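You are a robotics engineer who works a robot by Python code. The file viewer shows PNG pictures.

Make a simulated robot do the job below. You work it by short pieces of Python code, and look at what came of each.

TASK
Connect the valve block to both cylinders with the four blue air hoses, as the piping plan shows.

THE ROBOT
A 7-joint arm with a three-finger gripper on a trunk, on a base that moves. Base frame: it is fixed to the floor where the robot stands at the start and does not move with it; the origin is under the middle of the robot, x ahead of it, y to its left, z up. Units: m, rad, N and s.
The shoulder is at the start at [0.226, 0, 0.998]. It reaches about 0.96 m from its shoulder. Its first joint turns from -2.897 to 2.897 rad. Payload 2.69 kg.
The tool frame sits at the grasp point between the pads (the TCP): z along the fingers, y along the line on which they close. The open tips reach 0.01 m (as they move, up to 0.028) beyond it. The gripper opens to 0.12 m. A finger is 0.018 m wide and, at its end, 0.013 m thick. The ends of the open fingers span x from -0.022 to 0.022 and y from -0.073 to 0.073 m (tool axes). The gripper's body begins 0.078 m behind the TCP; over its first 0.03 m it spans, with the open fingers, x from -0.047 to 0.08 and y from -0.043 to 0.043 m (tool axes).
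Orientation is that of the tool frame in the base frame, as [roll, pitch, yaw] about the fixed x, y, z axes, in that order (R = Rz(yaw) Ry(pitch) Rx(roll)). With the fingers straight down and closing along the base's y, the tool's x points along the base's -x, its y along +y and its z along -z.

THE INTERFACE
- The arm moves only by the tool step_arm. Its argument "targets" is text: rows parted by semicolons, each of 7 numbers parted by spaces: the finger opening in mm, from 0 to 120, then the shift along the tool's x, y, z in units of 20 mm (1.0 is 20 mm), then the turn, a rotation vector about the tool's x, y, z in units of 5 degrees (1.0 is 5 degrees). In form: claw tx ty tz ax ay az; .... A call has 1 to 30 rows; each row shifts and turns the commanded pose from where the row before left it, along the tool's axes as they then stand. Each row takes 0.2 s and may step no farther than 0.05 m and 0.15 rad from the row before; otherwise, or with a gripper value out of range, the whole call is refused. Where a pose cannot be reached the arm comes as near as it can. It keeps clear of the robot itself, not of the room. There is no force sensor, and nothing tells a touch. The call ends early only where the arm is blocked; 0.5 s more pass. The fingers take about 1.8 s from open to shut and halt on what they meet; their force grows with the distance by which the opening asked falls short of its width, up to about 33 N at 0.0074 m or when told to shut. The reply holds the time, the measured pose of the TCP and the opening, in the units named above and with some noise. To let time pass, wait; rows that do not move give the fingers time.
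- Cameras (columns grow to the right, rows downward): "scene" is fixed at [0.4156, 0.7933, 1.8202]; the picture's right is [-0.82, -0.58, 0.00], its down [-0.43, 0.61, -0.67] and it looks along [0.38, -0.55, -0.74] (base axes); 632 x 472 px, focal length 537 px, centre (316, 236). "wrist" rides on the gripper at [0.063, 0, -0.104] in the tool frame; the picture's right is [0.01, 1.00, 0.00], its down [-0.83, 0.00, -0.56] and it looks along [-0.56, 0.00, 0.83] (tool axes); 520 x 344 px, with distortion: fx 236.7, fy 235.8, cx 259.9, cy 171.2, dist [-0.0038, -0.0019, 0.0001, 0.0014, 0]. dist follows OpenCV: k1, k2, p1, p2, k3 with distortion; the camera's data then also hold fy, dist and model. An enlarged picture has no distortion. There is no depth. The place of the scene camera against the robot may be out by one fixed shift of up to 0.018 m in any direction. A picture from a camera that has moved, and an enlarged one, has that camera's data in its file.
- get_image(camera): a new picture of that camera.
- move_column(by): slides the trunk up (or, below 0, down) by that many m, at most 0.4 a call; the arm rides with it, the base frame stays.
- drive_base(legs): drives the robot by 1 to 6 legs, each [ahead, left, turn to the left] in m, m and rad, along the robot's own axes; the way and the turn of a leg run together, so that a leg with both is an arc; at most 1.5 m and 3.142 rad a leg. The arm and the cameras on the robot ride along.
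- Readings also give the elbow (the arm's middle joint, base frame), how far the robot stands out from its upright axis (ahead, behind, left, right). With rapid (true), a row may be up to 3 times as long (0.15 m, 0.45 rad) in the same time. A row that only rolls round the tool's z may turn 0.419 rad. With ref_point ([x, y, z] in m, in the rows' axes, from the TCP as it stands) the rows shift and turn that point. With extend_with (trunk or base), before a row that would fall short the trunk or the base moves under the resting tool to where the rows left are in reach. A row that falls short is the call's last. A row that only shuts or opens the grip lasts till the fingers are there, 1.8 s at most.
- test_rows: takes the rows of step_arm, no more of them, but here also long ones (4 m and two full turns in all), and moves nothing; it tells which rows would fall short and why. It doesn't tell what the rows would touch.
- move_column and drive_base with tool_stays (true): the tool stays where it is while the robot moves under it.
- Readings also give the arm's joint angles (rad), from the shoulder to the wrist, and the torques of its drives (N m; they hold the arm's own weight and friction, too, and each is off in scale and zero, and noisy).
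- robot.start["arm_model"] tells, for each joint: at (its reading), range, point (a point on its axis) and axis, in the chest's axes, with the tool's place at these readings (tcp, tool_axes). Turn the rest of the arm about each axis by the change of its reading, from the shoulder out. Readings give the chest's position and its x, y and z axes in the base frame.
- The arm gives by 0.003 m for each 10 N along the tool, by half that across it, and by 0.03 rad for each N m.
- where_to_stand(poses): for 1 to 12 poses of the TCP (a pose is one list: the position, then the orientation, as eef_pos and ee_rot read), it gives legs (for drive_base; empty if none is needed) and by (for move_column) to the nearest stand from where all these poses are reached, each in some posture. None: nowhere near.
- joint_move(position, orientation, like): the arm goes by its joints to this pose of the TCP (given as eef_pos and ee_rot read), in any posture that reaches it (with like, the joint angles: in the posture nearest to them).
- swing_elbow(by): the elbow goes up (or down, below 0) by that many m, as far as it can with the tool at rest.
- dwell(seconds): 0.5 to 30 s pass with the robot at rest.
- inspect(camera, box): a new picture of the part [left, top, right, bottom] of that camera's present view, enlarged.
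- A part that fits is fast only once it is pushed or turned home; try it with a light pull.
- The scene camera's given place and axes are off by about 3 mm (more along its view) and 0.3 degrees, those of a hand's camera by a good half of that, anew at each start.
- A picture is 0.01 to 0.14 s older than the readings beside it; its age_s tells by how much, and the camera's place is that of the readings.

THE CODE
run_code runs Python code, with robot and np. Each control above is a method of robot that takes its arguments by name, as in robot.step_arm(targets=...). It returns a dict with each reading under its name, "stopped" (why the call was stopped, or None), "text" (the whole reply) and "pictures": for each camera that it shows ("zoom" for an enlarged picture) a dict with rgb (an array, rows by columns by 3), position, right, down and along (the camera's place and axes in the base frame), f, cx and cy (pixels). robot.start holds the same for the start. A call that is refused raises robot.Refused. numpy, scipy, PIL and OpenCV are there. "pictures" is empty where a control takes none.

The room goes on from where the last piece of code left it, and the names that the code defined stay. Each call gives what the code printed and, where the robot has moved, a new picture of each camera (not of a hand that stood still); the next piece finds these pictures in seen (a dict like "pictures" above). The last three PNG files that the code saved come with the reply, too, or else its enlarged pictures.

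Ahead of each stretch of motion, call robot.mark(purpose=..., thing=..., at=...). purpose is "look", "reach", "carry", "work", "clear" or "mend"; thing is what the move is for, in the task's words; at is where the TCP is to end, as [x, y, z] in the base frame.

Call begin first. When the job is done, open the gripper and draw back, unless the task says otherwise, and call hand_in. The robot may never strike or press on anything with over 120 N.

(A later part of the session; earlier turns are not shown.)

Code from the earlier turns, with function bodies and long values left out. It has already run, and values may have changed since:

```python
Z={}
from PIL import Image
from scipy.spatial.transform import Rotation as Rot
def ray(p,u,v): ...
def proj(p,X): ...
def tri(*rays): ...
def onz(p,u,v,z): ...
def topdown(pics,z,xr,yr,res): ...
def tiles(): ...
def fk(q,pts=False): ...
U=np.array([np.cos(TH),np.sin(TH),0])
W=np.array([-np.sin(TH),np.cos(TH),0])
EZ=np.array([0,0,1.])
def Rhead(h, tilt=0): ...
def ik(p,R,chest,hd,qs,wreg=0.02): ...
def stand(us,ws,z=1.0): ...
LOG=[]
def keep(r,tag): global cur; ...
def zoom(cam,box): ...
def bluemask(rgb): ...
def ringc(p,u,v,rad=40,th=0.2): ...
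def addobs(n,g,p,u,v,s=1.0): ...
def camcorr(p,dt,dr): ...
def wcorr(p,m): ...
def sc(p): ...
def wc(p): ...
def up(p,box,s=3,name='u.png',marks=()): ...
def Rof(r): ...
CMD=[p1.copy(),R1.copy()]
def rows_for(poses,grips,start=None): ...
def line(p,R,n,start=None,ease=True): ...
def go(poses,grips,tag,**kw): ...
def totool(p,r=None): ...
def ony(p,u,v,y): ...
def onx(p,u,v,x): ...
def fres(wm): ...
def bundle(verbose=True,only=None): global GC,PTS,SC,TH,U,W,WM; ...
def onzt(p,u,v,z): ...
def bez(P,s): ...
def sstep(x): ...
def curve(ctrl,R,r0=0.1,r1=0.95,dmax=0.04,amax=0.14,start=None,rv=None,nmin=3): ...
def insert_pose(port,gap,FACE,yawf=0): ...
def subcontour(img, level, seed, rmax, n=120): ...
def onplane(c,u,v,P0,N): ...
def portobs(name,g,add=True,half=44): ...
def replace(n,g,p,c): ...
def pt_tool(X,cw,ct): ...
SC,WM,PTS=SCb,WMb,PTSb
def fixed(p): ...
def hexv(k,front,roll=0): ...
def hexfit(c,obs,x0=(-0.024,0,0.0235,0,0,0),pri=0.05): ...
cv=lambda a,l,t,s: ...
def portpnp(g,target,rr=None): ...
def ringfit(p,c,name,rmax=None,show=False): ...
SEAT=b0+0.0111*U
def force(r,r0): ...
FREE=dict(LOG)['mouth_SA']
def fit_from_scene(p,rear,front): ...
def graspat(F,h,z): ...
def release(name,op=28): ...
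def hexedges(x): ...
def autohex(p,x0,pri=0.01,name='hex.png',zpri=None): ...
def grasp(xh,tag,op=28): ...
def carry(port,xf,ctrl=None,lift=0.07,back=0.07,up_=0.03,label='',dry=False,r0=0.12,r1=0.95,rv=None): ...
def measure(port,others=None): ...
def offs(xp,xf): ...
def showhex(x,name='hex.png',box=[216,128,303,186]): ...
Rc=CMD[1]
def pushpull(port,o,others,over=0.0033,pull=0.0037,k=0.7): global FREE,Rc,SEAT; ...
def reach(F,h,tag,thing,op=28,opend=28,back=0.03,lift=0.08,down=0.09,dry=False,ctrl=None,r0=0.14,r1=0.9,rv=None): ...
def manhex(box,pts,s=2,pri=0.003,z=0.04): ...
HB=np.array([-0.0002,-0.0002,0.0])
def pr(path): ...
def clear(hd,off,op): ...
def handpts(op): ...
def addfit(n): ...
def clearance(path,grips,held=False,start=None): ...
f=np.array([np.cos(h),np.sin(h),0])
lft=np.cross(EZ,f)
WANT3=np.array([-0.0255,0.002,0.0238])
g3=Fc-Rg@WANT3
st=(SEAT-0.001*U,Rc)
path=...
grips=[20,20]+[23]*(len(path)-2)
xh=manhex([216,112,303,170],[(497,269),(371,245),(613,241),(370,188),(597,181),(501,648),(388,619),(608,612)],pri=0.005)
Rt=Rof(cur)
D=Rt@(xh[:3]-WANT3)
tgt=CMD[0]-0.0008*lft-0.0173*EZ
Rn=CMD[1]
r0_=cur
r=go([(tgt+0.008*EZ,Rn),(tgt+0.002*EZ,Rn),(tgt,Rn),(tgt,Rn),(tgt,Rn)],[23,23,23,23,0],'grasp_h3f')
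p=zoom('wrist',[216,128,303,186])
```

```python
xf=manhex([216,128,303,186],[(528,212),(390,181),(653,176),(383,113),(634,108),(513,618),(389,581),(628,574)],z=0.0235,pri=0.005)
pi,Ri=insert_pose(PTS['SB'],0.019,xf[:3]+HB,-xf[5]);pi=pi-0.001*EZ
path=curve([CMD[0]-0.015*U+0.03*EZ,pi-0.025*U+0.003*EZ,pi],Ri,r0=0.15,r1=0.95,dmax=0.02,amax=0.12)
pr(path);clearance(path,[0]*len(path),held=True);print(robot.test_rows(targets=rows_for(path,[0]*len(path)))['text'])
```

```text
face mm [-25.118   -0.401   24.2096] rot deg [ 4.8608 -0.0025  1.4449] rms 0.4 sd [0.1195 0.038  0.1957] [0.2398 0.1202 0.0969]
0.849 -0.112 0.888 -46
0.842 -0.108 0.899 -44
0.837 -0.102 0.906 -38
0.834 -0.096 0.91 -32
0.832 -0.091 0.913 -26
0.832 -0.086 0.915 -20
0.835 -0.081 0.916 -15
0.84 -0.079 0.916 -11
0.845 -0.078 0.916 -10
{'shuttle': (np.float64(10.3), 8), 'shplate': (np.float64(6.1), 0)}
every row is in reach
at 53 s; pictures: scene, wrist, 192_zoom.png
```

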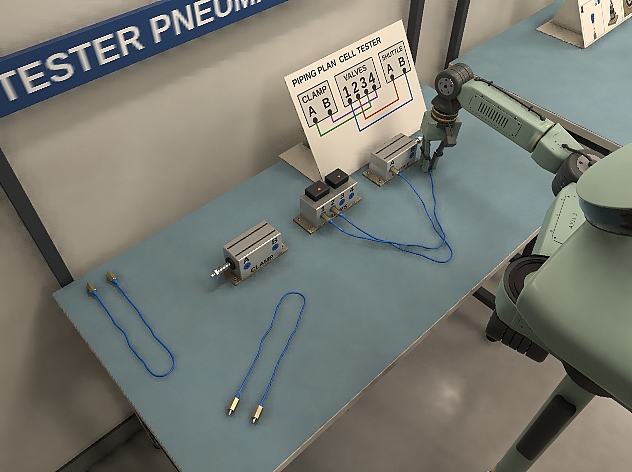

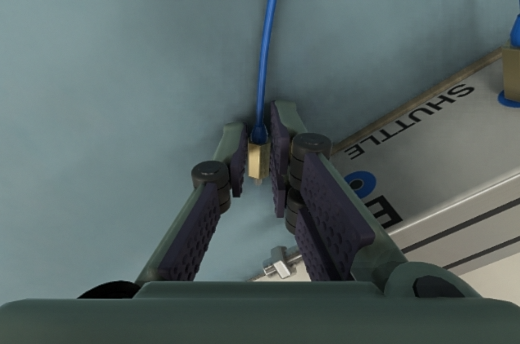

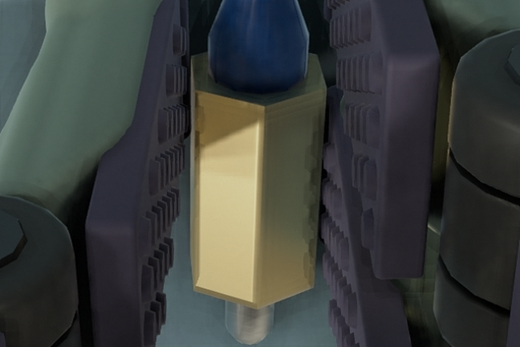

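```python
robot.mark(purpose='carry',thing='blue air hose, fitting to Shuttle B',at=pi.tolist())
r=go(path,0,'pre_SB')
def single(port,n=3):
    out=[]
    for i in range(n):
        wp=robot.get_image(camera='wrist')['pictures']['wrist'];uv=proj(wc(wp),PTS[port])
        p=zoom('wrist',[uv[0]-44+i*.7,uv[1]-29+i*.4,uv[0]+44+i*.7,uv[1]+29+i*.4]);c=wc(p);o=ringfit(p,c,port)
        X=PTS[port]+o[1][0]/1000*W+o[1][1]/1000*EZ;X=c['position']+(X-c['position'])*9.59/o[1][2]
        out.append(pt_tool(X,c,fixed(p)))
    print('by ring size',np.array(out)*1000,o[2]);return np.r_[np.mean(out,0),0,0,0]
xs=single('SB');o=offs(xs,xf)
xp=measure('SB',['SA']);offs(xp,xf);showhex(xf,box=[210,136,320,209])
```

```text
pre_SB stopped: None pos [0.8111, -0.2452, 0.9152] rot [-3.138, 0.003, 2.968] grip 0.0153 q [1.354, 1.768, -1.391, 1.487, 1.752, -1.761, 0.143] t 55.6
   err pos mm [-0.5669  1.5519 -0.5322] rot mrad (base) [-4.0616 -2.326   4.1233]
by ring size [[-45.0113  -2.2136  23.7029]
 [-45.1003  -2.2423  23.7563]
 [-45.0212  -2.2047  23.7031]] 1.0
gap,left,up mm [19.7637 -1.038   0.5538] axis yaw,pitch deg [0.2386 0.2408]
  SA [-0.53  0.96  9.66] 0.43 
  SB [-0.13  0.55  9.6 ] 1.0 used
port in tool mm [-44.5978  -2.203   23.2259] rot [0. 0. 0.] res [ 0. -0.] by reading [-45.0653  -2.6117  22.8222]
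gap,left,up mm [19.3154 -1.0322  1.0472] axis yaw,pitch deg [0.2386 0.2408]
at 56 s; pictures: scene, wrist, hex.png
```

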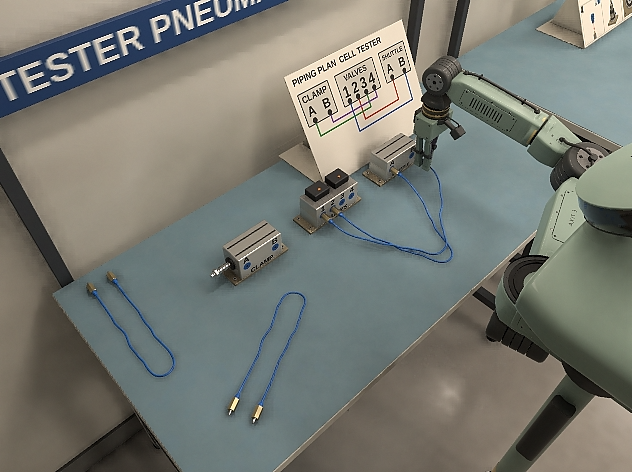

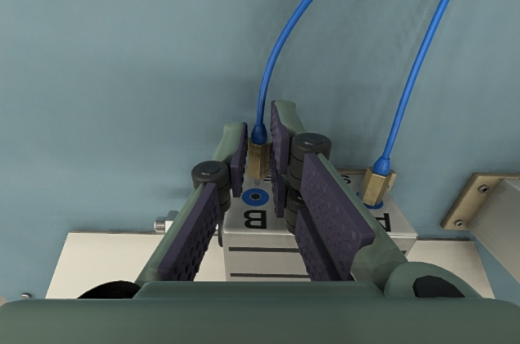

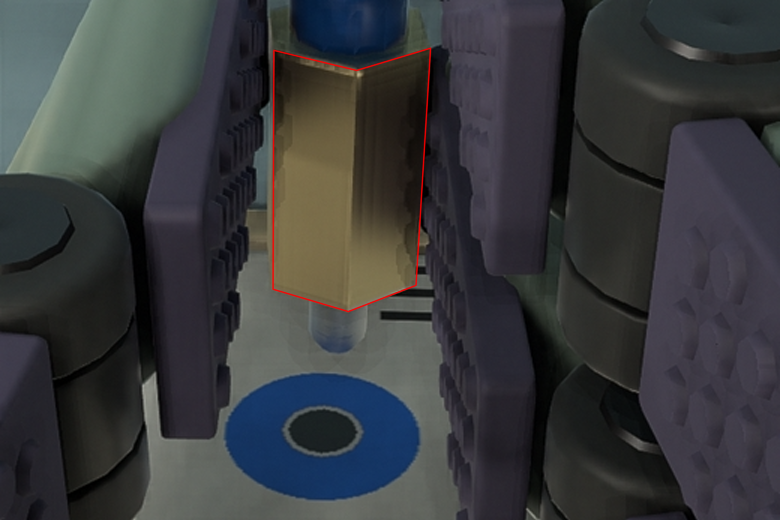

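```python
robot.mark(purpose='work',thing='blue air hose, fitting into Shuttle B',at=(CMD[0]+o[0]*U).tolist())
pushpull('SB',o,['SA','V4'],k=0.7)
Z['q_h2']=zoom('scene',[208,378,283,434]);up(Z['q_h2'],[100,100,500,420],2,'u.png')
```

```text
pushpull_SB stopped: None pos [0.8301, -0.2494, 0.9145] rot [-3.134, 0.011, 2.963] grip 0.0153 q [1.304, 1.784, -1.41, 1.417, 1.751, -1.751, 0.127] t 57.8
   err pos mm [ 2.8454  1.3012 -1.6199] rot mrad (base) [-9.4218 -9.4803 -0.9131]
force u,w,z [-5.8  3.4  0. ]
  SA [-0.31  0.91  9.58] 0.69 used
  SB [-0.07  0.73  9.59] 0.5 used
port in tool mm [-25.0313  -0.5068  23.6942] rot [-0.0003 -0.      0.0004] res [ 0. -0. -0.  0.] by reading [-25.4592  -1.541   22.2711]
gap,left,up mm [-0.2946  0.091   0.5115] axis yaw,pitch deg [-0.0265  0.7048]
at 58 s; pictures: scene, wrist, hex.png, u.png
```

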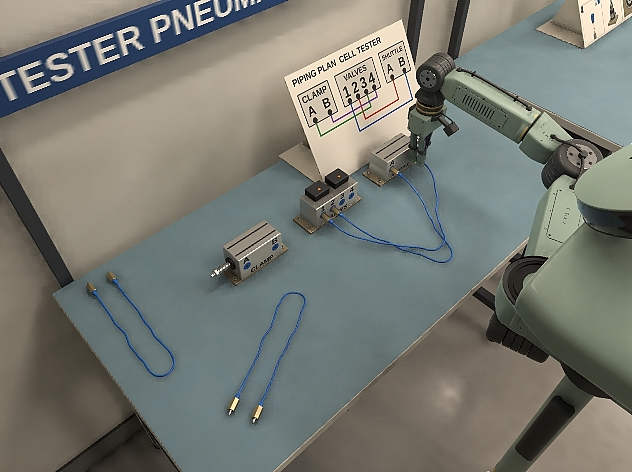

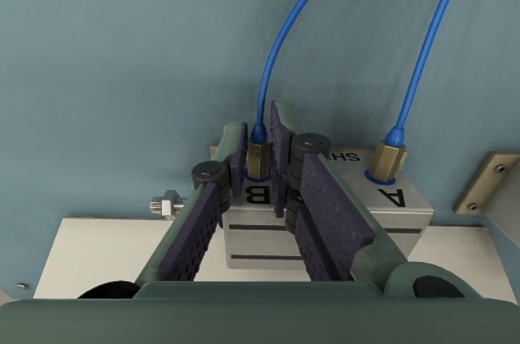

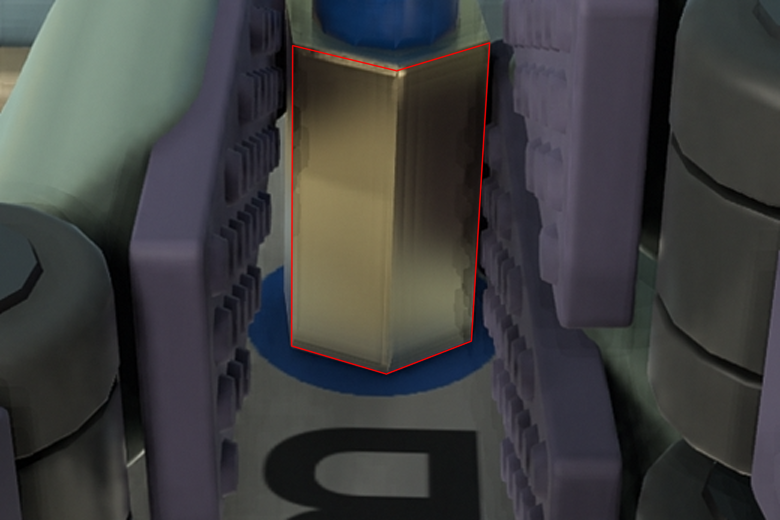

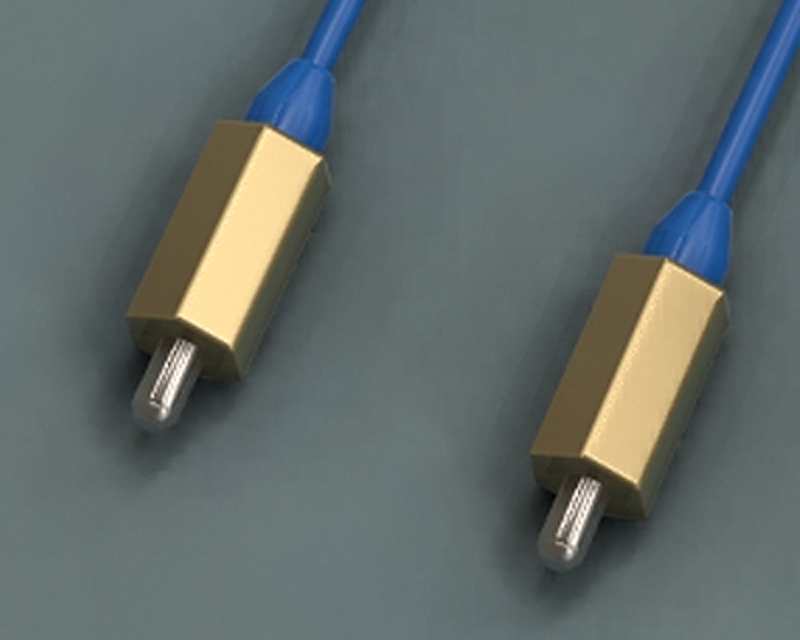

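```python
addfit('SB')
Fn,hn=fit_from_scene(Z['q_h2'],cv((667,258),100,100,2),cv((581,456),100,100,2))
F,h=fit_from_scene(Z['q_h2'],cv((264,125),100,100,2),cv((176,317),100,100,2));print(F@U,F@W,Fn@U,Fn@W)
ZG=0.8805
def reachpath(F,h,st,ctrl,**kw):
    g=graspat(F,h,ZG+0.018);return curve([st[0]+0.09*EZ]+ctrl+[g+0.09*EZ,g],Rhead(h),start=st,**kw)
st=(SEAT-0.001*U,Rc)
path=reachpath(F,h,st,[0.76*U-0.03*W+0.99*EZ],r0=0.2,r1=0.88,dmax=0.047)
grips=[26]*2+[28]*(len(path)-2);pr(path);clearance(path,grips,start=st)
print(robot.test_rows(targets=rows_for([st]+path,[26]+grips))['text'])
```

```text
front [0.745  0.5278 0.8642] heading 106.46463336424216 len 0.023575755657707365
front [0.7907 0.5415 0.8642] heading 107.04591630786875 len 0.023264836641027402
0.66538148135701 0.6897548061800285 0.6232982663694467 0.6671327188850528
0.861 -0.077 0.936 -10
0.845 -0.056 0.964 -10
0.831 -0.027 0.974 -3
0.818 0.003 0.979 4
0.806 0.036 0.982 12
0.795 0.071 0.983 20
0.783 0.109 0.984 28
0.772 0.149 0.984 36
0.762 0.192 0.983 44
0.751 0.236 0.981 51
0.742 0.281 0.979 59
0.732 0.326 0.976 66
0.724 0.371 0.973 73
0.716 0.416 0.969 80
0.708 0.461 0.964 86
0.7 0.506 0.958 92
0.693 0.551 0.95 98
0.687 0.595 0.941 104
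0.681 0.638 0.927 107
0.678 0.663 0.911 107
0.677 0.668 0.898 107
{'shuttle': (np.float64(4.9), 0), 'SB': (np.float64(5.3), 0), 'SBcone': (np.float64(6.9), 0)}
every row is in reach
at 58 s; pictures: scene, wrist
```

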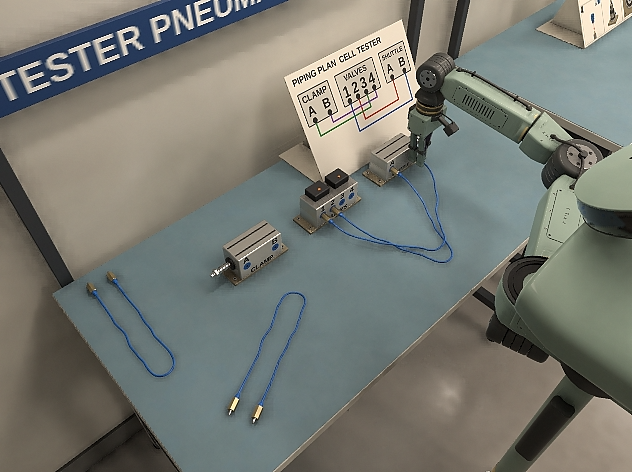

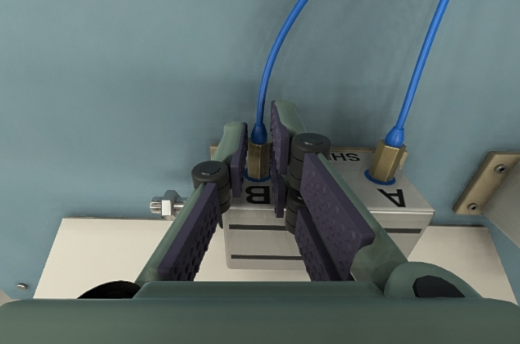

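```python
release('Shuttle B',op=26)
robot.mark(purpose='reach',thing='blue air hose (near left one), far fitting',at=graspat(F,h,ZG).tolist())
r=go(path,grips,'pre_h2f');print(r['elbow'])
p=zoom('wrist',[216,112,303,170]);xh=autohex(p,[-0.0245,0,0.042,0,0,0],pri=0.003)
Image.fromarray(zoom('scene',[290,130,480,272])['rgb']).save('s.png')
```

```text
rel_Shuttle B stopped: None pos [0.8306, -0.2506, 0.9174] rot [-3.141, 0.0, 2.962] grip 0.0263 q [1.295, 1.784, -1.41, 1.401, 1.756, -1.759, 0.12] t 58.7
   err pos mm [0.7009 0.6454 1.2801] rot mrad (base) [-0.5832  0.1053 -1.8713]
pre_h2f stopped: None pos [0.7997, 0.5191, 0.8989] rot [-3.138, -0.003, -1.274] grip 0.0278 q [-0.119, 1.892, -1.522, 1.634, 1.89, -1.6, -0.302] t 63.5
   err pos mm [1.7718 1.0309 0.4   ] rot mrad (base) [-1.8166 -4.3136 -0.7056]
[0.7609, 0.1622, 1.1141]
hex face mm [-22.8023  -1.8866  42.584 ] rot deg [6.7919 0.7879 0.4369] n 59 med res 0.53
at 63 s; pictures: scene, wrist, hex.png, s.png
```

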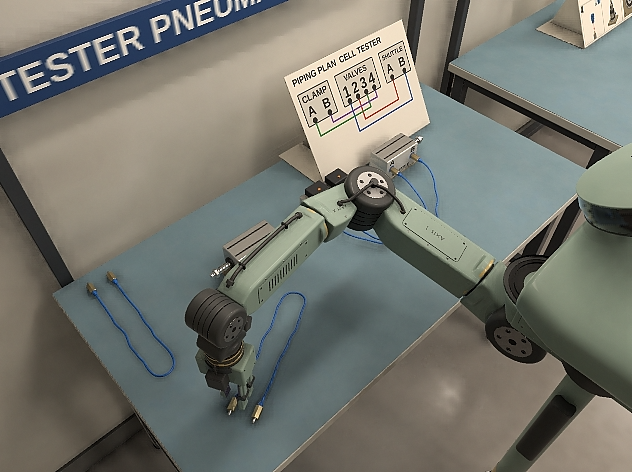

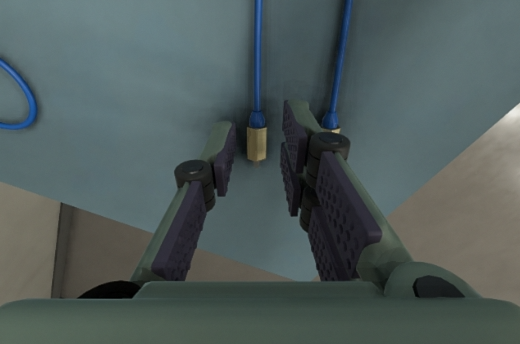

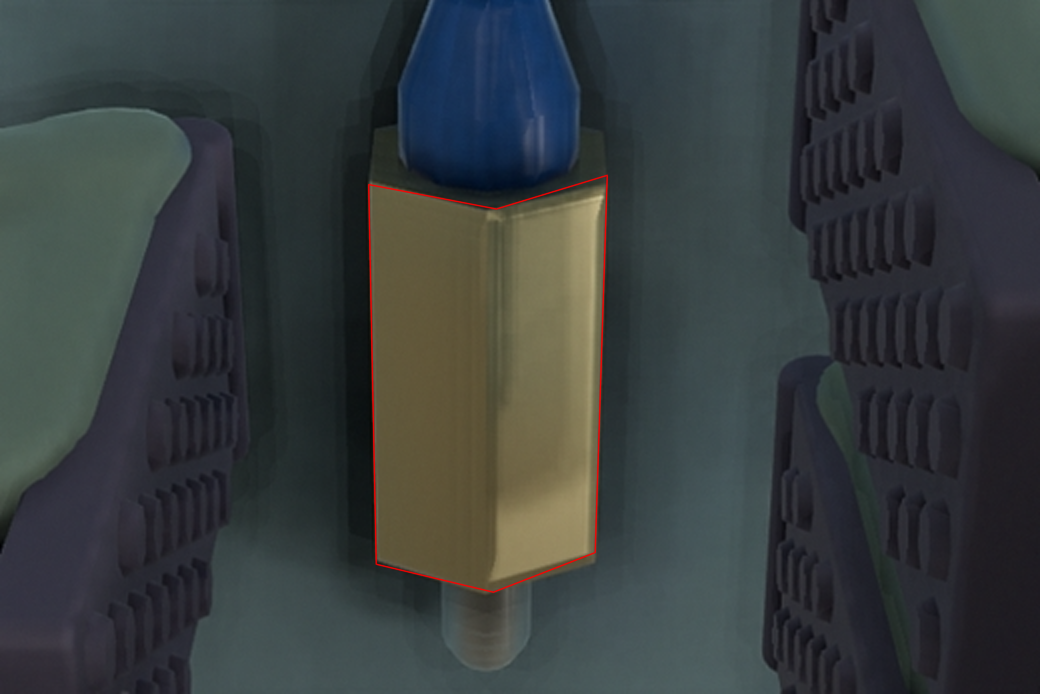

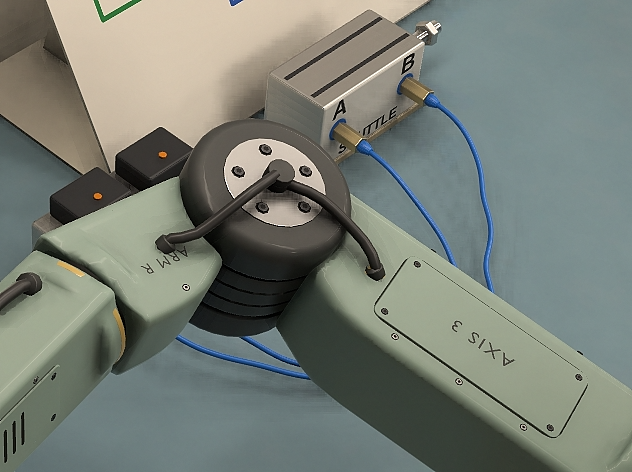

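```python
xh=manhex([216,112,303,170],[(491,210),(369,183),(608,185),(374,129),(602,131),(488,594),(376,564),(596,564)])
WANT=np.array([-0.0243,-0.0002,0.0236])
def grasp(xh,tag,op=28):
    Rt=Rof(cur);dy=xh[5]-0.008
    Rn=CMD[1]@Rot.from_rotvec([0,0,dy if abs(dy)>0.015 else 0]).as_matrix();dR=CMD[1].T@Rn
    tgt=CMD[0]+Rt@(xh[:3]-dR@WANT)
    mid=tgt.copy();mid[2]=CMD[0][2]+0.55*(tgt[2]-CMD[0][2]);m2=tgt+0.002*EZ
    r=go([(mid,Rn),(m2,Rn),(tgt,Rn),(tgt,Rn),(tgt,Rn)],[op,op,op,op,0],'grasp_'+tag)
    p=zoom('wrist',[216,128,303,186]);up(p,[0,0,520,347],2,'u.png')
grasp(xh,'h2f')
```

```text
face mm [-23.3282  -1.4733  42.8457] rot deg [ 1.0019 -0.0381  0.5645] rms 0.47 sd [0.1173 0.0421 0.2358] [0.2742 0.0815 0.1057]
grasp_h2f stopped: None pos [0.7988, 0.5177, 0.8785] rot [-3.138, -0.003, -1.272] grip 0.015 q [-0.113, 1.859, -1.543, 1.656, 1.855, -1.576, -0.293] t 65.1
   err pos mm [-0.713   0.2228 -0.762 ] rot mrad (base) [-1.8123 -4.3154  1.2943]
at 65 s; pictures: scene, wrist, u.png
```

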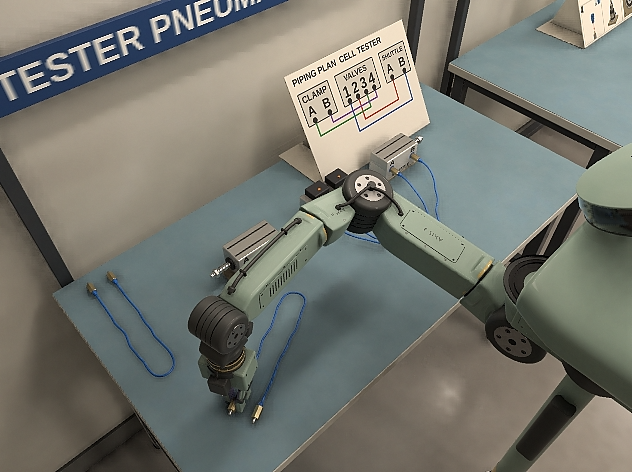

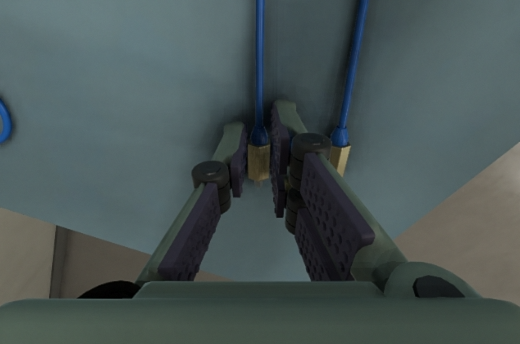

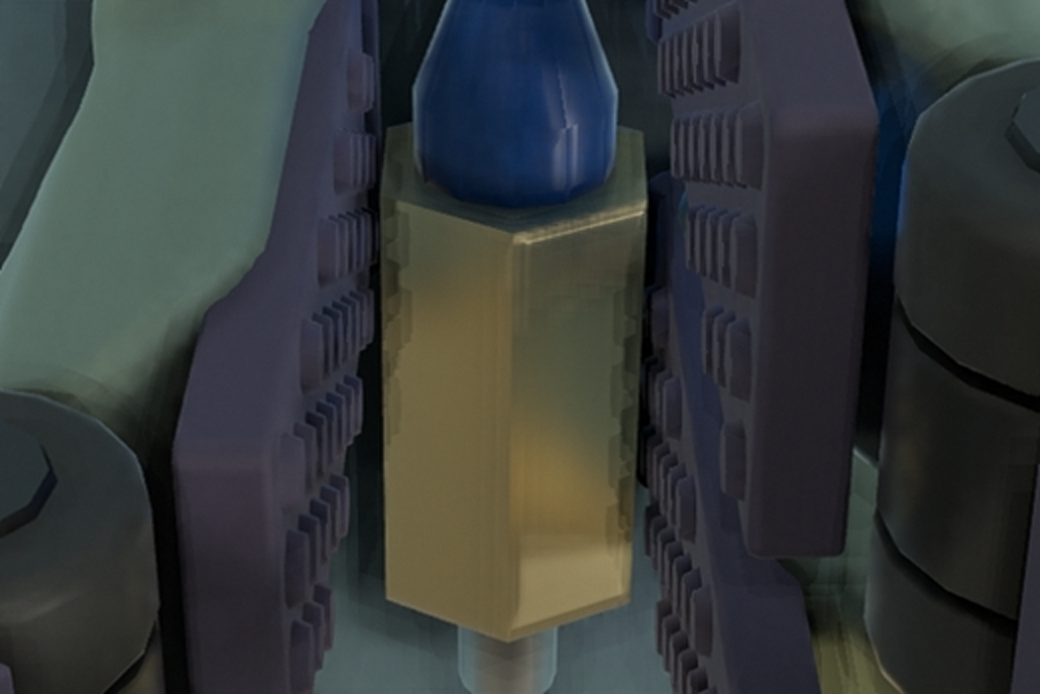

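```python
xf=manhex([216,128,303,186],[(515,233),(381,197),(648,199),(387,127),(643,131),(508,641),(386,600),(631,602)],z=0.0235,pri=0.005)
def carrypath(port,xf,ctrl,lift=0.09,back=0.06,up_=0.035,bias=(0,0),**kw):
    pi,Ri=insert_pose(PTS[port],0.018,xf[:3]+HB,-xf[5]);pi=pi+(-0.0007+bias[1])*EZ+(bias[0]-0.0006)*W
    path=curve([CMD[0]+lift*EZ]+ctrl+[pi-back*U+up_*EZ,pi],Ri,**kw)
    pr(path);clearance(path,[0]*len(path),held=True)
    if len(path)<=30:print(robot.test_rows(targets=rows_for(path,[0]*len(path)))['text'])
    return path
path=carrypath('V4',xf,[0.82*U+0.50*W+0.97*EZ,0.76*U+0.13*W+0.97*EZ],back=0.07,up_=0.03,r0=0.07,r1=0.7)
```

```text
face mm [-25.069   -0.0824  22.0013] rot deg [-0.0823 -0.0474  0.6432] rms 0.31 sd [0.1185 0.0376 0.1904] [0.2365 0.1196 0.0956]
0.681 0.665 0.896 107
0.69 0.651 0.916 103
0.701 0.63 0.93 96
0.711 0.606 0.939 88
0.721 0.58 0.945 81
0.73 0.553 0.95 73
0.738 0.524 0.954 66
0.745 0.495 0.957 58
0.751 0.465 0.959 51
0.757 0.434 0.96 43
0.762 0.403 0.961 36
0.766 0.372 0.961 28
0.77 0.341 0.961 20
0.773 0.309 0.96 13
0.777 0.277 0.958 5
0.78 0.245 0.956 -2
0.784 0.212 0.952 -10
0.793 0.176 0.944 -11
0.814 0.151 0.93 -11
0.836 0.149 0.918 -11
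0.846 0.149 0.914 -11
{'valve': (np.float64(9.2), 20)}
every row is in reach
at 65 s; pictures: scene, wrist, 225_zoom.png
```

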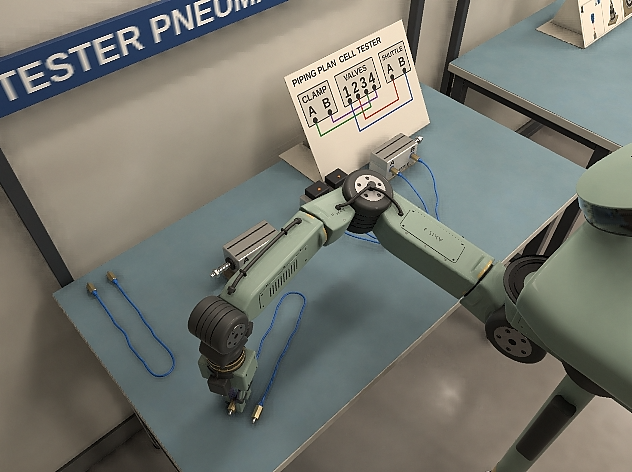

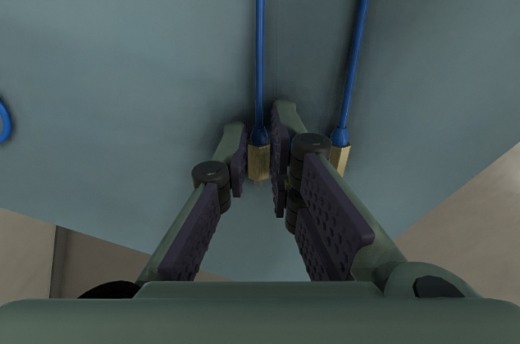

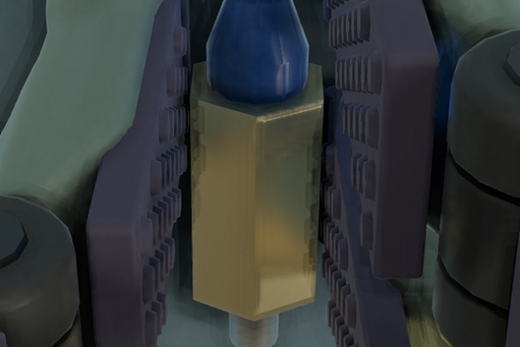

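```python
robot.mark(purpose='carry',thing='blue air hose, fitting to valve port 4',at=path[-1][0].tolist())
r=go(path,0,'pre_V4')
offs(single('V4'),xf)
xp=measure('V4');o=offs(xp,xf);showhex(xf,box=[210,136,320,209])
```

```text
pre_V4 stopped: None pos [0.8604, -0.023, 0.911] rot [-3.141, 0.002, 2.95] grip 0.015 q [1.133, 1.859, -1.401, 1.82, 1.892, -1.656, 0.717] t 69.8
   err pos mm [ 1.9952  1.7915 -2.8066] rot mrad (base) [-0.9628 -1.8505  0.1208]
by ring size [[-42.7572  -2.1621  19.8769]
 [-42.7482  -2.1565  19.8707]
 [-42.7734  -2.1547  19.8769]] 1.0
gap,left,up mm [17.5065 -1.6756  2.1626] axis yaw,pitch deg [0.0069 0.1619]
  V1 [ 0.14 -0.6   9.64] 0.7 used
  V2 [0. 0. 0.] 0 
  V3 [ 2.77 -7.26  6.89] 0 
  SA [-1.22 -1.35  9.68] 0.72 used
  V4 [-0.2  -0.89  9.66] 1.0 used
port in tool mm [-42.9172  -2.1608  20.0731] rot [-0.003  -0.      0.0012] res [-0. -0. -0. -0.  0.  0.] by reading [-41.6199  -2.0174  18.5792]
gap,left,up mm [17.6665 -1.6501  1.9696] axis yaw,pitch deg [0.0757 0.1618]
at 70 s; pictures: scene, wrist, hex.png
```

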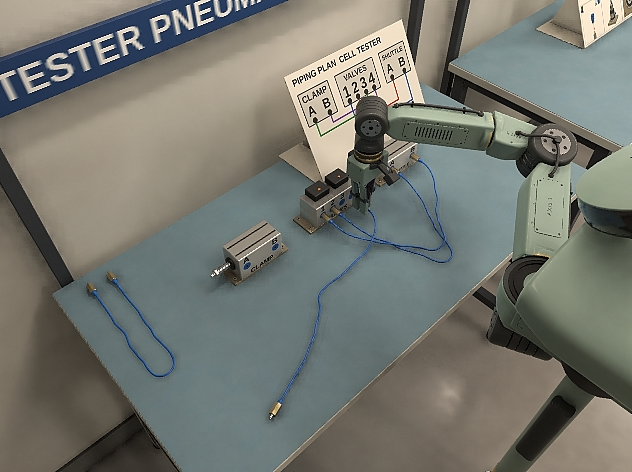

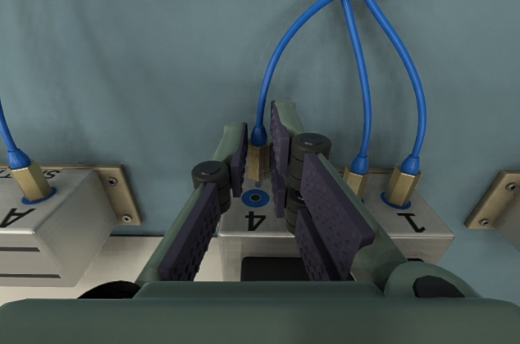

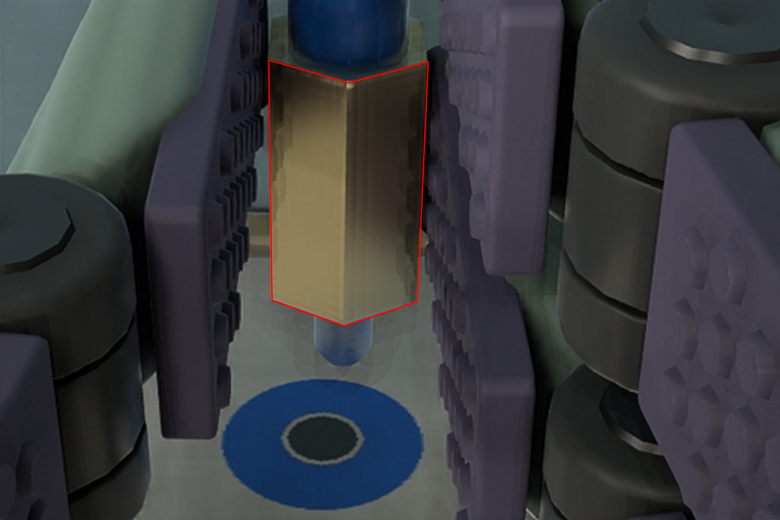

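```python
def mouth(port,o,label,others,k=0.75):
    Rc=CMD[1];b0=CMD[0]+k*o[1]*W+0.9*o[2]*EZ
    robot.mark(purpose='work',thing='blue air hose, fitting into '+label,at=(b0+o[0]*U).tolist())
    go([(b0+0.5*(o[0]-0.0118)*U,Rc),(b0+(o[0]-0.0118)*U,Rc)],0,'mouth_'+port)
    return offs(measure(port,others),xf)
o=mouth('V4',o,'valve port 4',['V1','SA'])
if np.hypot(o[1],o[2])<0.0012:pushpull('V4',o,['V1','SA'],k=0.8)
Z['r_s']=zoom('scene',[240,385,315,441]);up(Z['r_s'],[150,60,450,360],3,'u.png')
```

```text
mouth_V4 stopped: None pos [0.8659, -0.0265, 0.9155] rot [-3.141, 0.0, 2.95] grip 0.015 q [1.122, 1.859, -1.401, 1.794, 1.892, -1.665, 0.703] t 70.5
   err pos mm [ 1.9985  0.6861 -0.0792] rot mrad (base) [-0.5818  0.1129  0.1214]
  V1 [-1.29  0.07  9.54] 0.69 used
  SA [0.3  0.26 9.56] 0.72 used
  V4 [-0.57  0.19  9.55] 0.85 used
port in tool mm [-37.1589  -0.2765  23.0814] rot [-0.0006 -0.      0.0009] res [-0.   0.1 -0.   0.1  0.  -0.1] by reading [-35.5911   0.3738  22.9945]
gap,left,up mm [11.889   0.1496 -1.0802] axis yaw,pitch deg [0.0557 0.0473]
pushpull_V4 stopped: None pos [0.8744, -0.028, 0.9143] rot [-3.141, 0.008, 2.949] grip 0.0153 q [1.105, 1.854, -1.405, 1.77, 1.878, -1.665, 0.696] t 72.6
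   err pos mm [ 2.4534  0.7193 -0.4151] rot mrad (base) [-2.1095 -7.7396 -0.881 ]
force u,w,z [-6.9 -0.2  1.5]
  V1 [-2.57  0.69  9.51] 0.69 used
  SA [-0.08  0.62  9.53] 0.72 used
  V4 [-1.45  0.69  9.5 ] 0.57 used
port in tool mm [-27.4342  -0.3843  22.8124] rot [-0.0001 -0.      0.0012] res [ 0.  0.  0.  0. -0. -0.] by reading [-26.7856   0.2542  22.0096]
gap,left,up mm [ 2.1727 -0.0774 -0.7937] axis yaw,pitch deg [0.02   0.5057]
at 73 s; pictures: scene, wrist, hex.png, u.png
```

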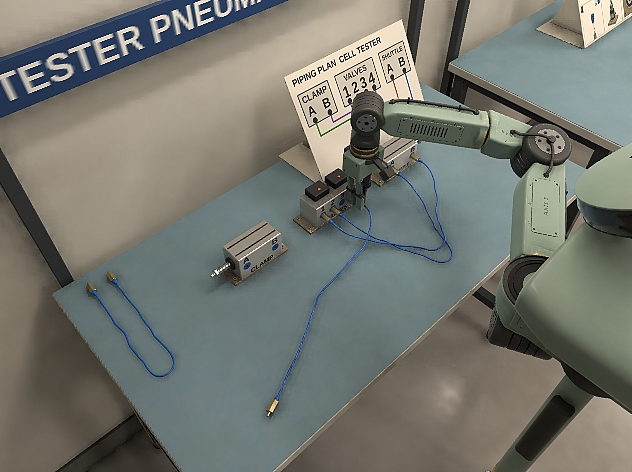

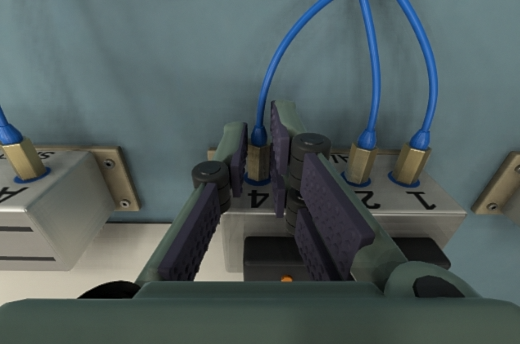

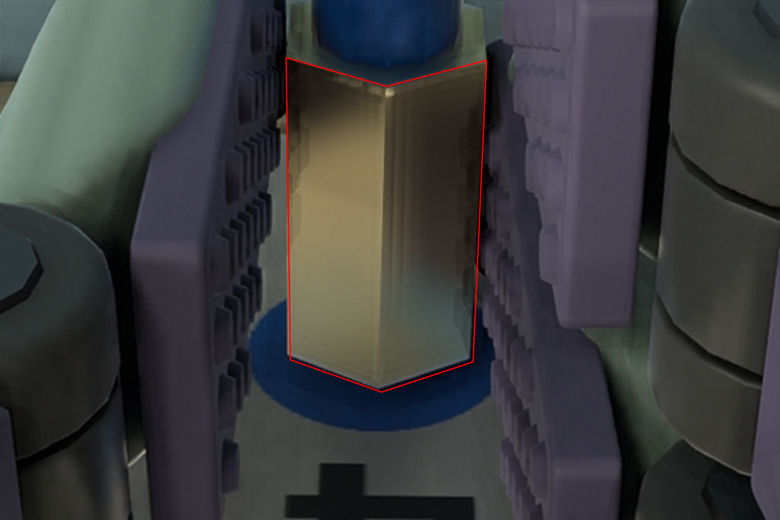

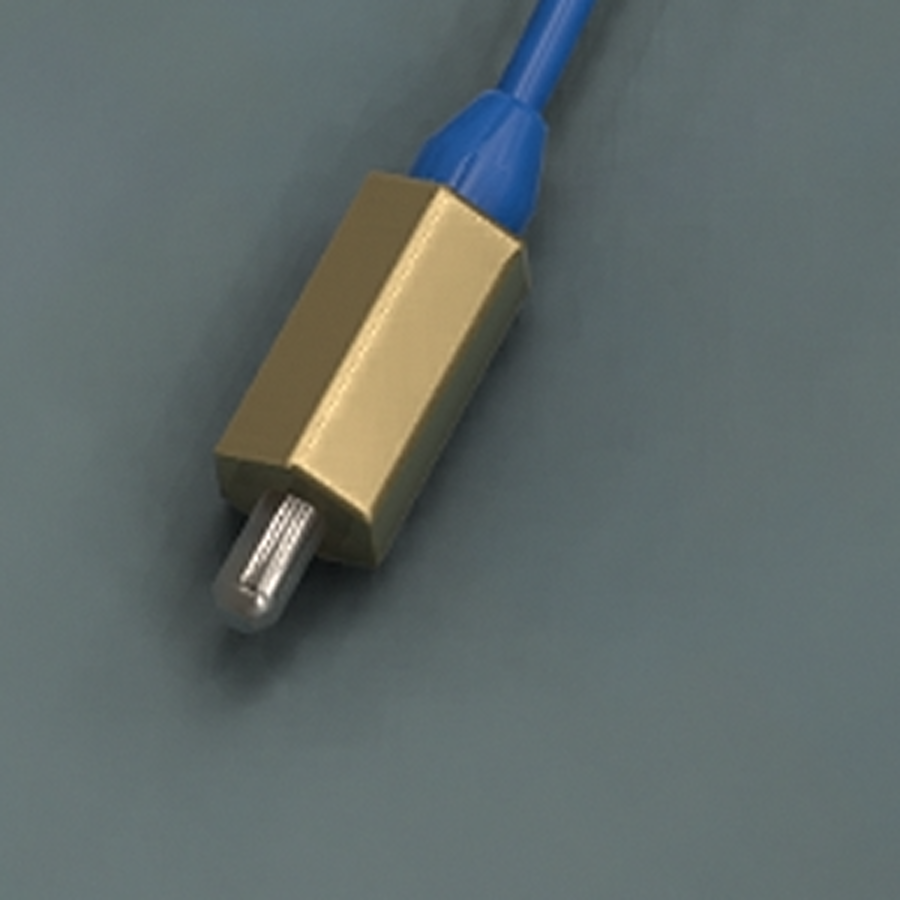

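```python
robot.mark(purpose='work',thing='blue air hose, light pull at valve port 4',at=(SEAT-0.0057*U).tolist())
r=go([(SEAT-0.0057*U,Rc)]*2,0,'pull2_V4');print('force',force(r,FREE),r['joint torques'],FREE['joint torques'])
xp=measure('V4',['V1','SA']);o=offs(xp,xf);showhex(xf,box=[216,138,303,196])
```

```text
pull2_V4 stopped: None pos [0.8707, -0.0286, 0.9151] rot [-3.141, 0.006, 2.951] grip 0.0153 q [1.112, 1.852, -1.401, 1.78, 1.88, -1.667, 0.7] t 73.5
   err pos mm [ 0.7124 -0.2838  0.3849] rot mrad (base) [-1.7218 -5.7781  1.1196]
force [-4.5 -0.2  0.9] [0.5, 16.32, 9.6, -1.67, 0.49, -0.81, 0.05] [0.17, 15.81, 10.02, -2.29, -0.23, 0.09, 0.03]
  V1 [-1.28 -0.11  9.53] 0.7 used
  SA [ 0.03 -0.75  9.6 ] 0.72 used
  V4 [-0.43 -0.31  9.55] 0.63 used
port in tool mm [-31.2885  -0.4617  22.8558] rot [-0.0003 -0.      0.    ] res [-0.   0.1 -0.   0.1  0.  -0.1] by reading [-30.3445   1.4908  22.7763]
gap,left,up mm [ 6.0263 -0.1056 -0.8182] axis yaw,pitch deg [0.0646 0.3911]
at 73 s; pictures: scene, wrist, hex.png
```

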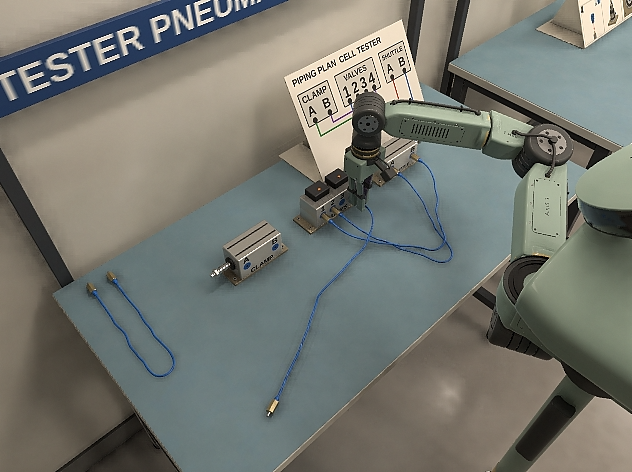

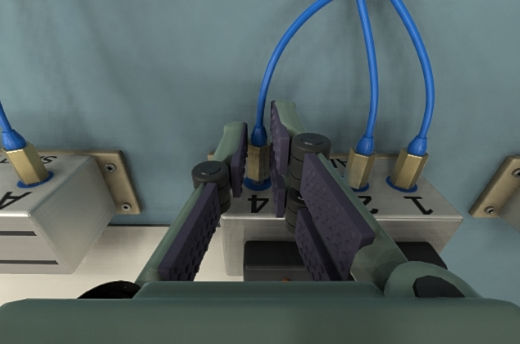

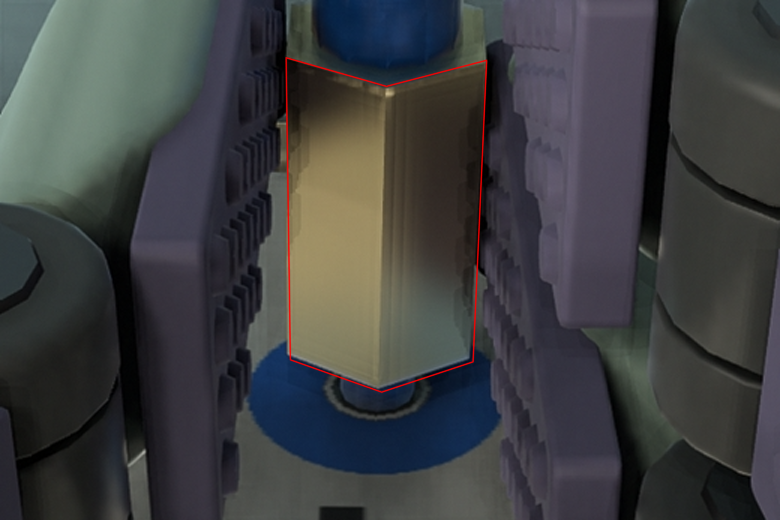

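```python
SEAT=SEAT+0.0014*U
robot.mark(purpose='mend',thing='blue air hose, fitting at valve port 4 pressed home again',at=SEAT.tolist())
r=go([(SEAT+d*U,Rc) for d in(-0.0105,-0.0125,-0.0125,-0.009,-0.005,-0.001,0.002,0.0042,0.0042)],0,'push2_V4');print('force',force(r,FREE),r['joint torques'])
xp=measure('V4',['V1','SA']);o=offs(xp,xf);showhex(xf,box=[216,138,303,196])
```

```text
push2_V4 stopped: None pos [0.8769, -0.0292, 0.9154] rot [3.14, -0.011, 2.954] grip 0.0153 q [1.086, 1.859, -1.419, 1.737, 1.892, -1.676, 0.677] t 75.3
   err pos mm [-4.1557  1.3937  0.6849] rot mrad (base) [ 3.6378 10.5025  4.1126]
force [11.1 -0.8  0.5] [-0.69, 17.09, 11.11, -5.21, -2.2, 2.18, 0.14]
  V1 [-0.03 -0.81  9.59] 0.7 used
  SA [-1.08 -1.95  9.7 ] 0.72 used
  V4 [ 0.13 -1.19  9.64] 0.51 used
port in tool mm [-25.2771  -0.2554  22.8417] rot [-0.0007 -0.      0.0016] res [ 0.   0.1  0.   0.1 -0.  -0.2] by reading [-24.5321   0.783   22.6275]
gap,left,up mm [-0.0016  0.0278 -0.8404] axis yaw,pitch deg [ 0.3262 -0.5844]
at 75 s; pictures: scene, wrist, hex.png
```

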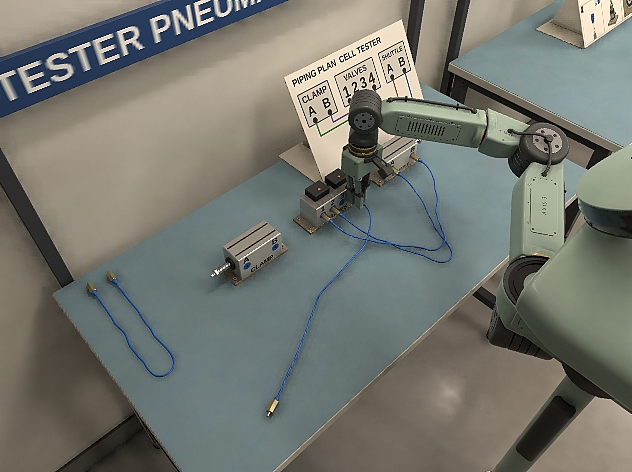

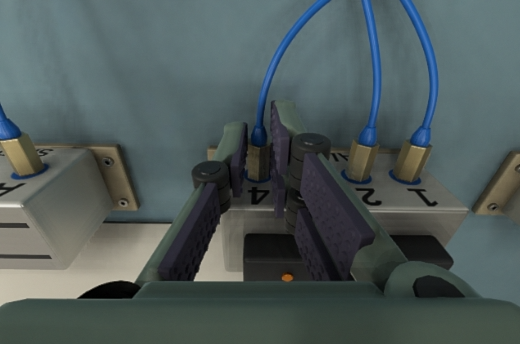

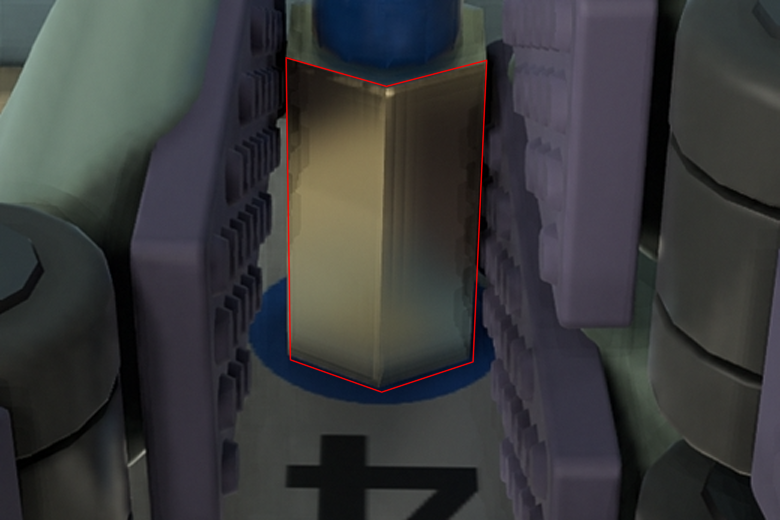

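```python
robot.mark(purpose='work',thing='blue air hose, light pull at valve port 4',at=(SEAT-0.0046*U).tolist())
r=go([(SEAT+d*U,Rc) for d in(0,-0.0046,-0.0046)],0,'pull3_V4');print('force',force(r,FREE),r['joint torques'])
xp=measure('V4',['V1','SA']);o=offs(xp,xf);showhex(xf,box=[216,138,303,196])
for tag,rr in LOG:
    if tag.startswith(('pu','mouth','pre_S','pre_V','rel')):print(tag.ljust(18),rr['joint torques'],rr['ee_rot'][1],rr['joint angles'][4:6])
```

```text
pull3_V4 stopped: None pos [0.8767, -0.0274, 0.9131] rot [3.139, 0.012, 2.952] grip 0.0153 q [1.105, 1.857, -1.408, 1.768, 1.878, -1.658, 0.693] t 76.1
   err pos mm [ 4.2637  1.4201 -1.6151] rot mrad (base) [  0.2716 -12.2739   2.1369]
force [-9.5 -1.3  1.4] [1.58, 15.85, 9.23, -0.69, 1.09, -1.97, 0.1]
  V1 [-0.34  0.18  9.64] 0.7 used
  SA [-1.61  0.04  9.68] 0.72 used
  V4 [-0.61  0.19  9.64] 0.56 used
port in tool mm [-25.9758  -0.3004  22.7515] rot [-0.0019 -0.     -0.0009] res [-0.   0.1 -0.   0.1  0.  -0.2] by reading [-24.5668  -0.9166  20.8887]
gap,left,up mm [ 0.7159 -0.0085 -0.7417] axis yaw,pitch deg [0.07   0.7326]
pre_SA             [0.27, 17.29, 10.45, -2.5, -0.2, 0.13, 0.09] 0.002 [1.897, -1.646]
mouth_SA           [0.38, 17.54, 10.27, -2.29, -0.18, 0.11, 0.05] 0.002 [1.887, -1.649]
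push_SA            [-2.3, 17.89, 11.54, -3.66, -0.71, 2.35, 0.02] -0.007 [1.88, -1.665]
pull_SA            [0.05, 17.6, 10.17, -1.78, 0.34, -0.42, 0.05] 0.007 [1.874, -1.653]
pull2_SA           [0.85, 17.27, 9.44, -0.36, 1.19, -1.9, 0.01] 0.012 [1.871, -1.648]
rel_Shuttle A      [-0.3, 18.08, 10.06, -2.79, -0.1, -0.07, 0.01] -0.002 [1.874, -1.658]
pre_V2             [0.43, 15.99, 10.19, -2.7, -0.2, 0.13, 0.05] 0.003 [1.915, -1.63]
mouth_V2           [-0.16, 15.57, 9.94, -2.59, -0.19, 0.06, 0.08] 0.0 [1.909, -1.637]
pushpull_V2        [1.66, 16.1, 9.95, -1.55, 1.2, -1.9, 0.1] 0.008 [1.894, -1.639]
rel_valve port 2   [-0.37, 16.78, 9.95, -2.85, -0.06, -0.04, 0.07] 0.001 [1.895, -1.648]
pre_V1             [0.44, 15.65, 10.41, -2.66, -0.17, 0.13, 0.03] -0.001 [1.918, -1.637]
pushpull_V1        [-0.28, 15.11, 9.03, -0.77, 1.09, -0.93, 0.08] 0.009 [1.89, -1.644]
rel_valve port 1   [-0.53, 16.01, 9.9, -2.91, -0.02, -0.06, -0.01] 0.004 [1.89, -1.648]
pre_SB             [0.36, 19.44, 10.27, -1.62, -0.06, 0.05, 0.0] 0.003 [1.752, -1.761]
pushpull_SB        [0.18, 19.08, 9.78, 0.23, 0.95, -1.35, -0.04] 0.011 [1.751, -1.751]
rel_Shuttle B      [-0.04, 19.84, 10.01, -1.65, -0.07, -0.01, 0.01] 0.0 [1.756, -1.759]
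pre_V4             [0.1, 15.68, 10.34, -2.87, -0.05, 0.14, -0.01] 0.002 [1.892, -1.656]
mouth_V4           [0.17, 15.81, 10.02, -2.29, -0.23, 0.09, 0.03] 0.0 [1.892, -1.665]
pushpull_V4        [0.6, 15.97, 9.73, -1.03, 0.85, -1.31, 0.06] 0.008 [1.878, -1.665]
pull2_V4           [0.5, 16.32, 9.6, -1.67, 0.49, -0.81, 0.05] 0.006 [1.88, -1.667]
push2_V4           [-0.69, 17.09, 11.11, -5.21, -2.2, 2.18, 0.14] -0.011 [1.892, -1.676]
pull3_V4           [1.58, 15.85, 9.23, -0.69, 1.09, -1.97, 0.1] 0.012 [1.878, -1.658]
at 76 s; pictures: scene, wrist, hex.png
```

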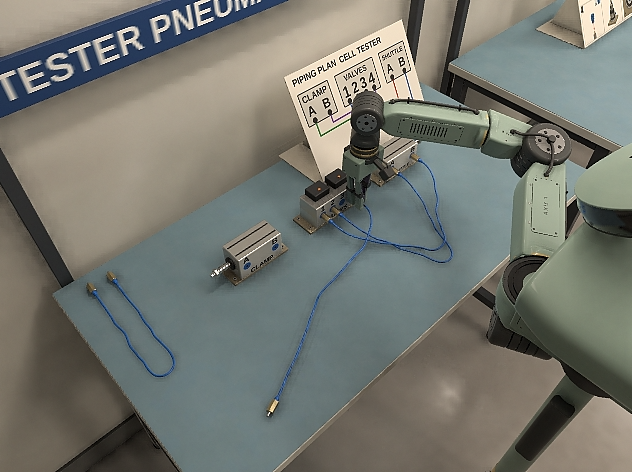

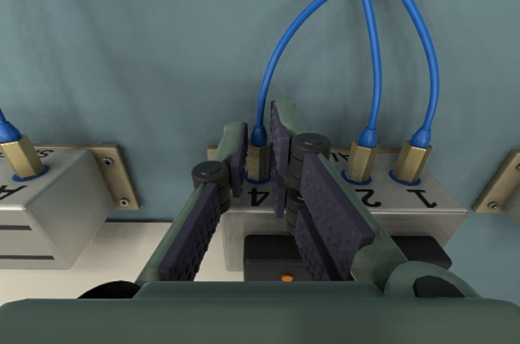

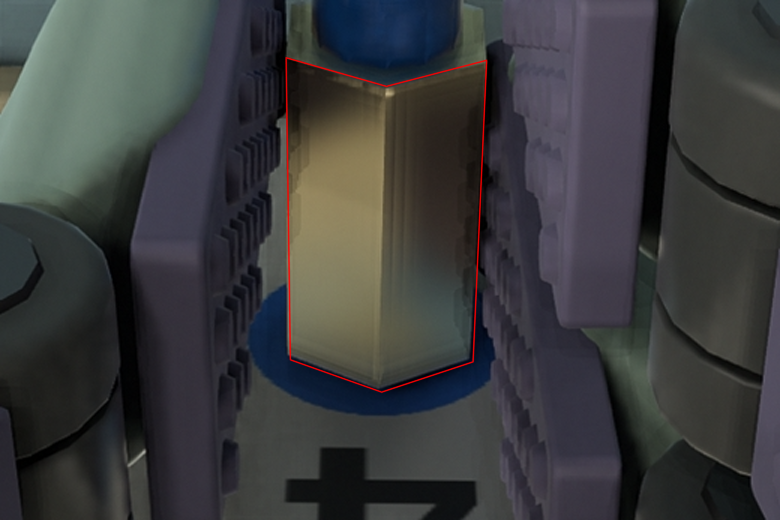

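```python
r=go([(SEAT-0.0066*U,Rc)]*2,0,'pull4_V4');print('force',force(r,FREE),r['joint torques'])
xp=measure('V4',['V1','SA']);o=offs(xp,xf);showhex(xf,box=[216,138,303,196])
```

```text
pull4_V4 stopped: None pos [0.8739, -0.0269, 0.9134] rot [-3.141, 0.011, 2.946] grip 0.0153 q [1.11, 1.857, -1.405, 1.778, 1.878, -1.656, 0.7] t 76.6
   err pos mm [ 3.4226  1.517  -1.3151] rot mrad (base) [ -2.6985 -10.6803  -3.8818]
force [-9.8  0.3  1.2] [0.58, 16.15, 9.24, -0.15, 1.46, -1.75, 0.07]
  V1 [0.13 0.43 9.61] 0.7 used
  SA [0.03 0.1  9.64] 0.72 used
  V4 [0.24 0.37 9.6 ] 0.57 used
port in tool mm [-28.8385  -0.4369  22.7927] rot [-0.0006 -0.      0.0028] res [ 0.   0.1  0.   0.1 -0.  -0.2] by reading [-27.4327  -0.6473  21.1981]
gap,left,up mm [ 3.5794 -0.1192 -0.7519] axis yaw,pitch deg [-0.0625  0.6776]
at 77 s; pictures: scene, wrist, hex.png
```

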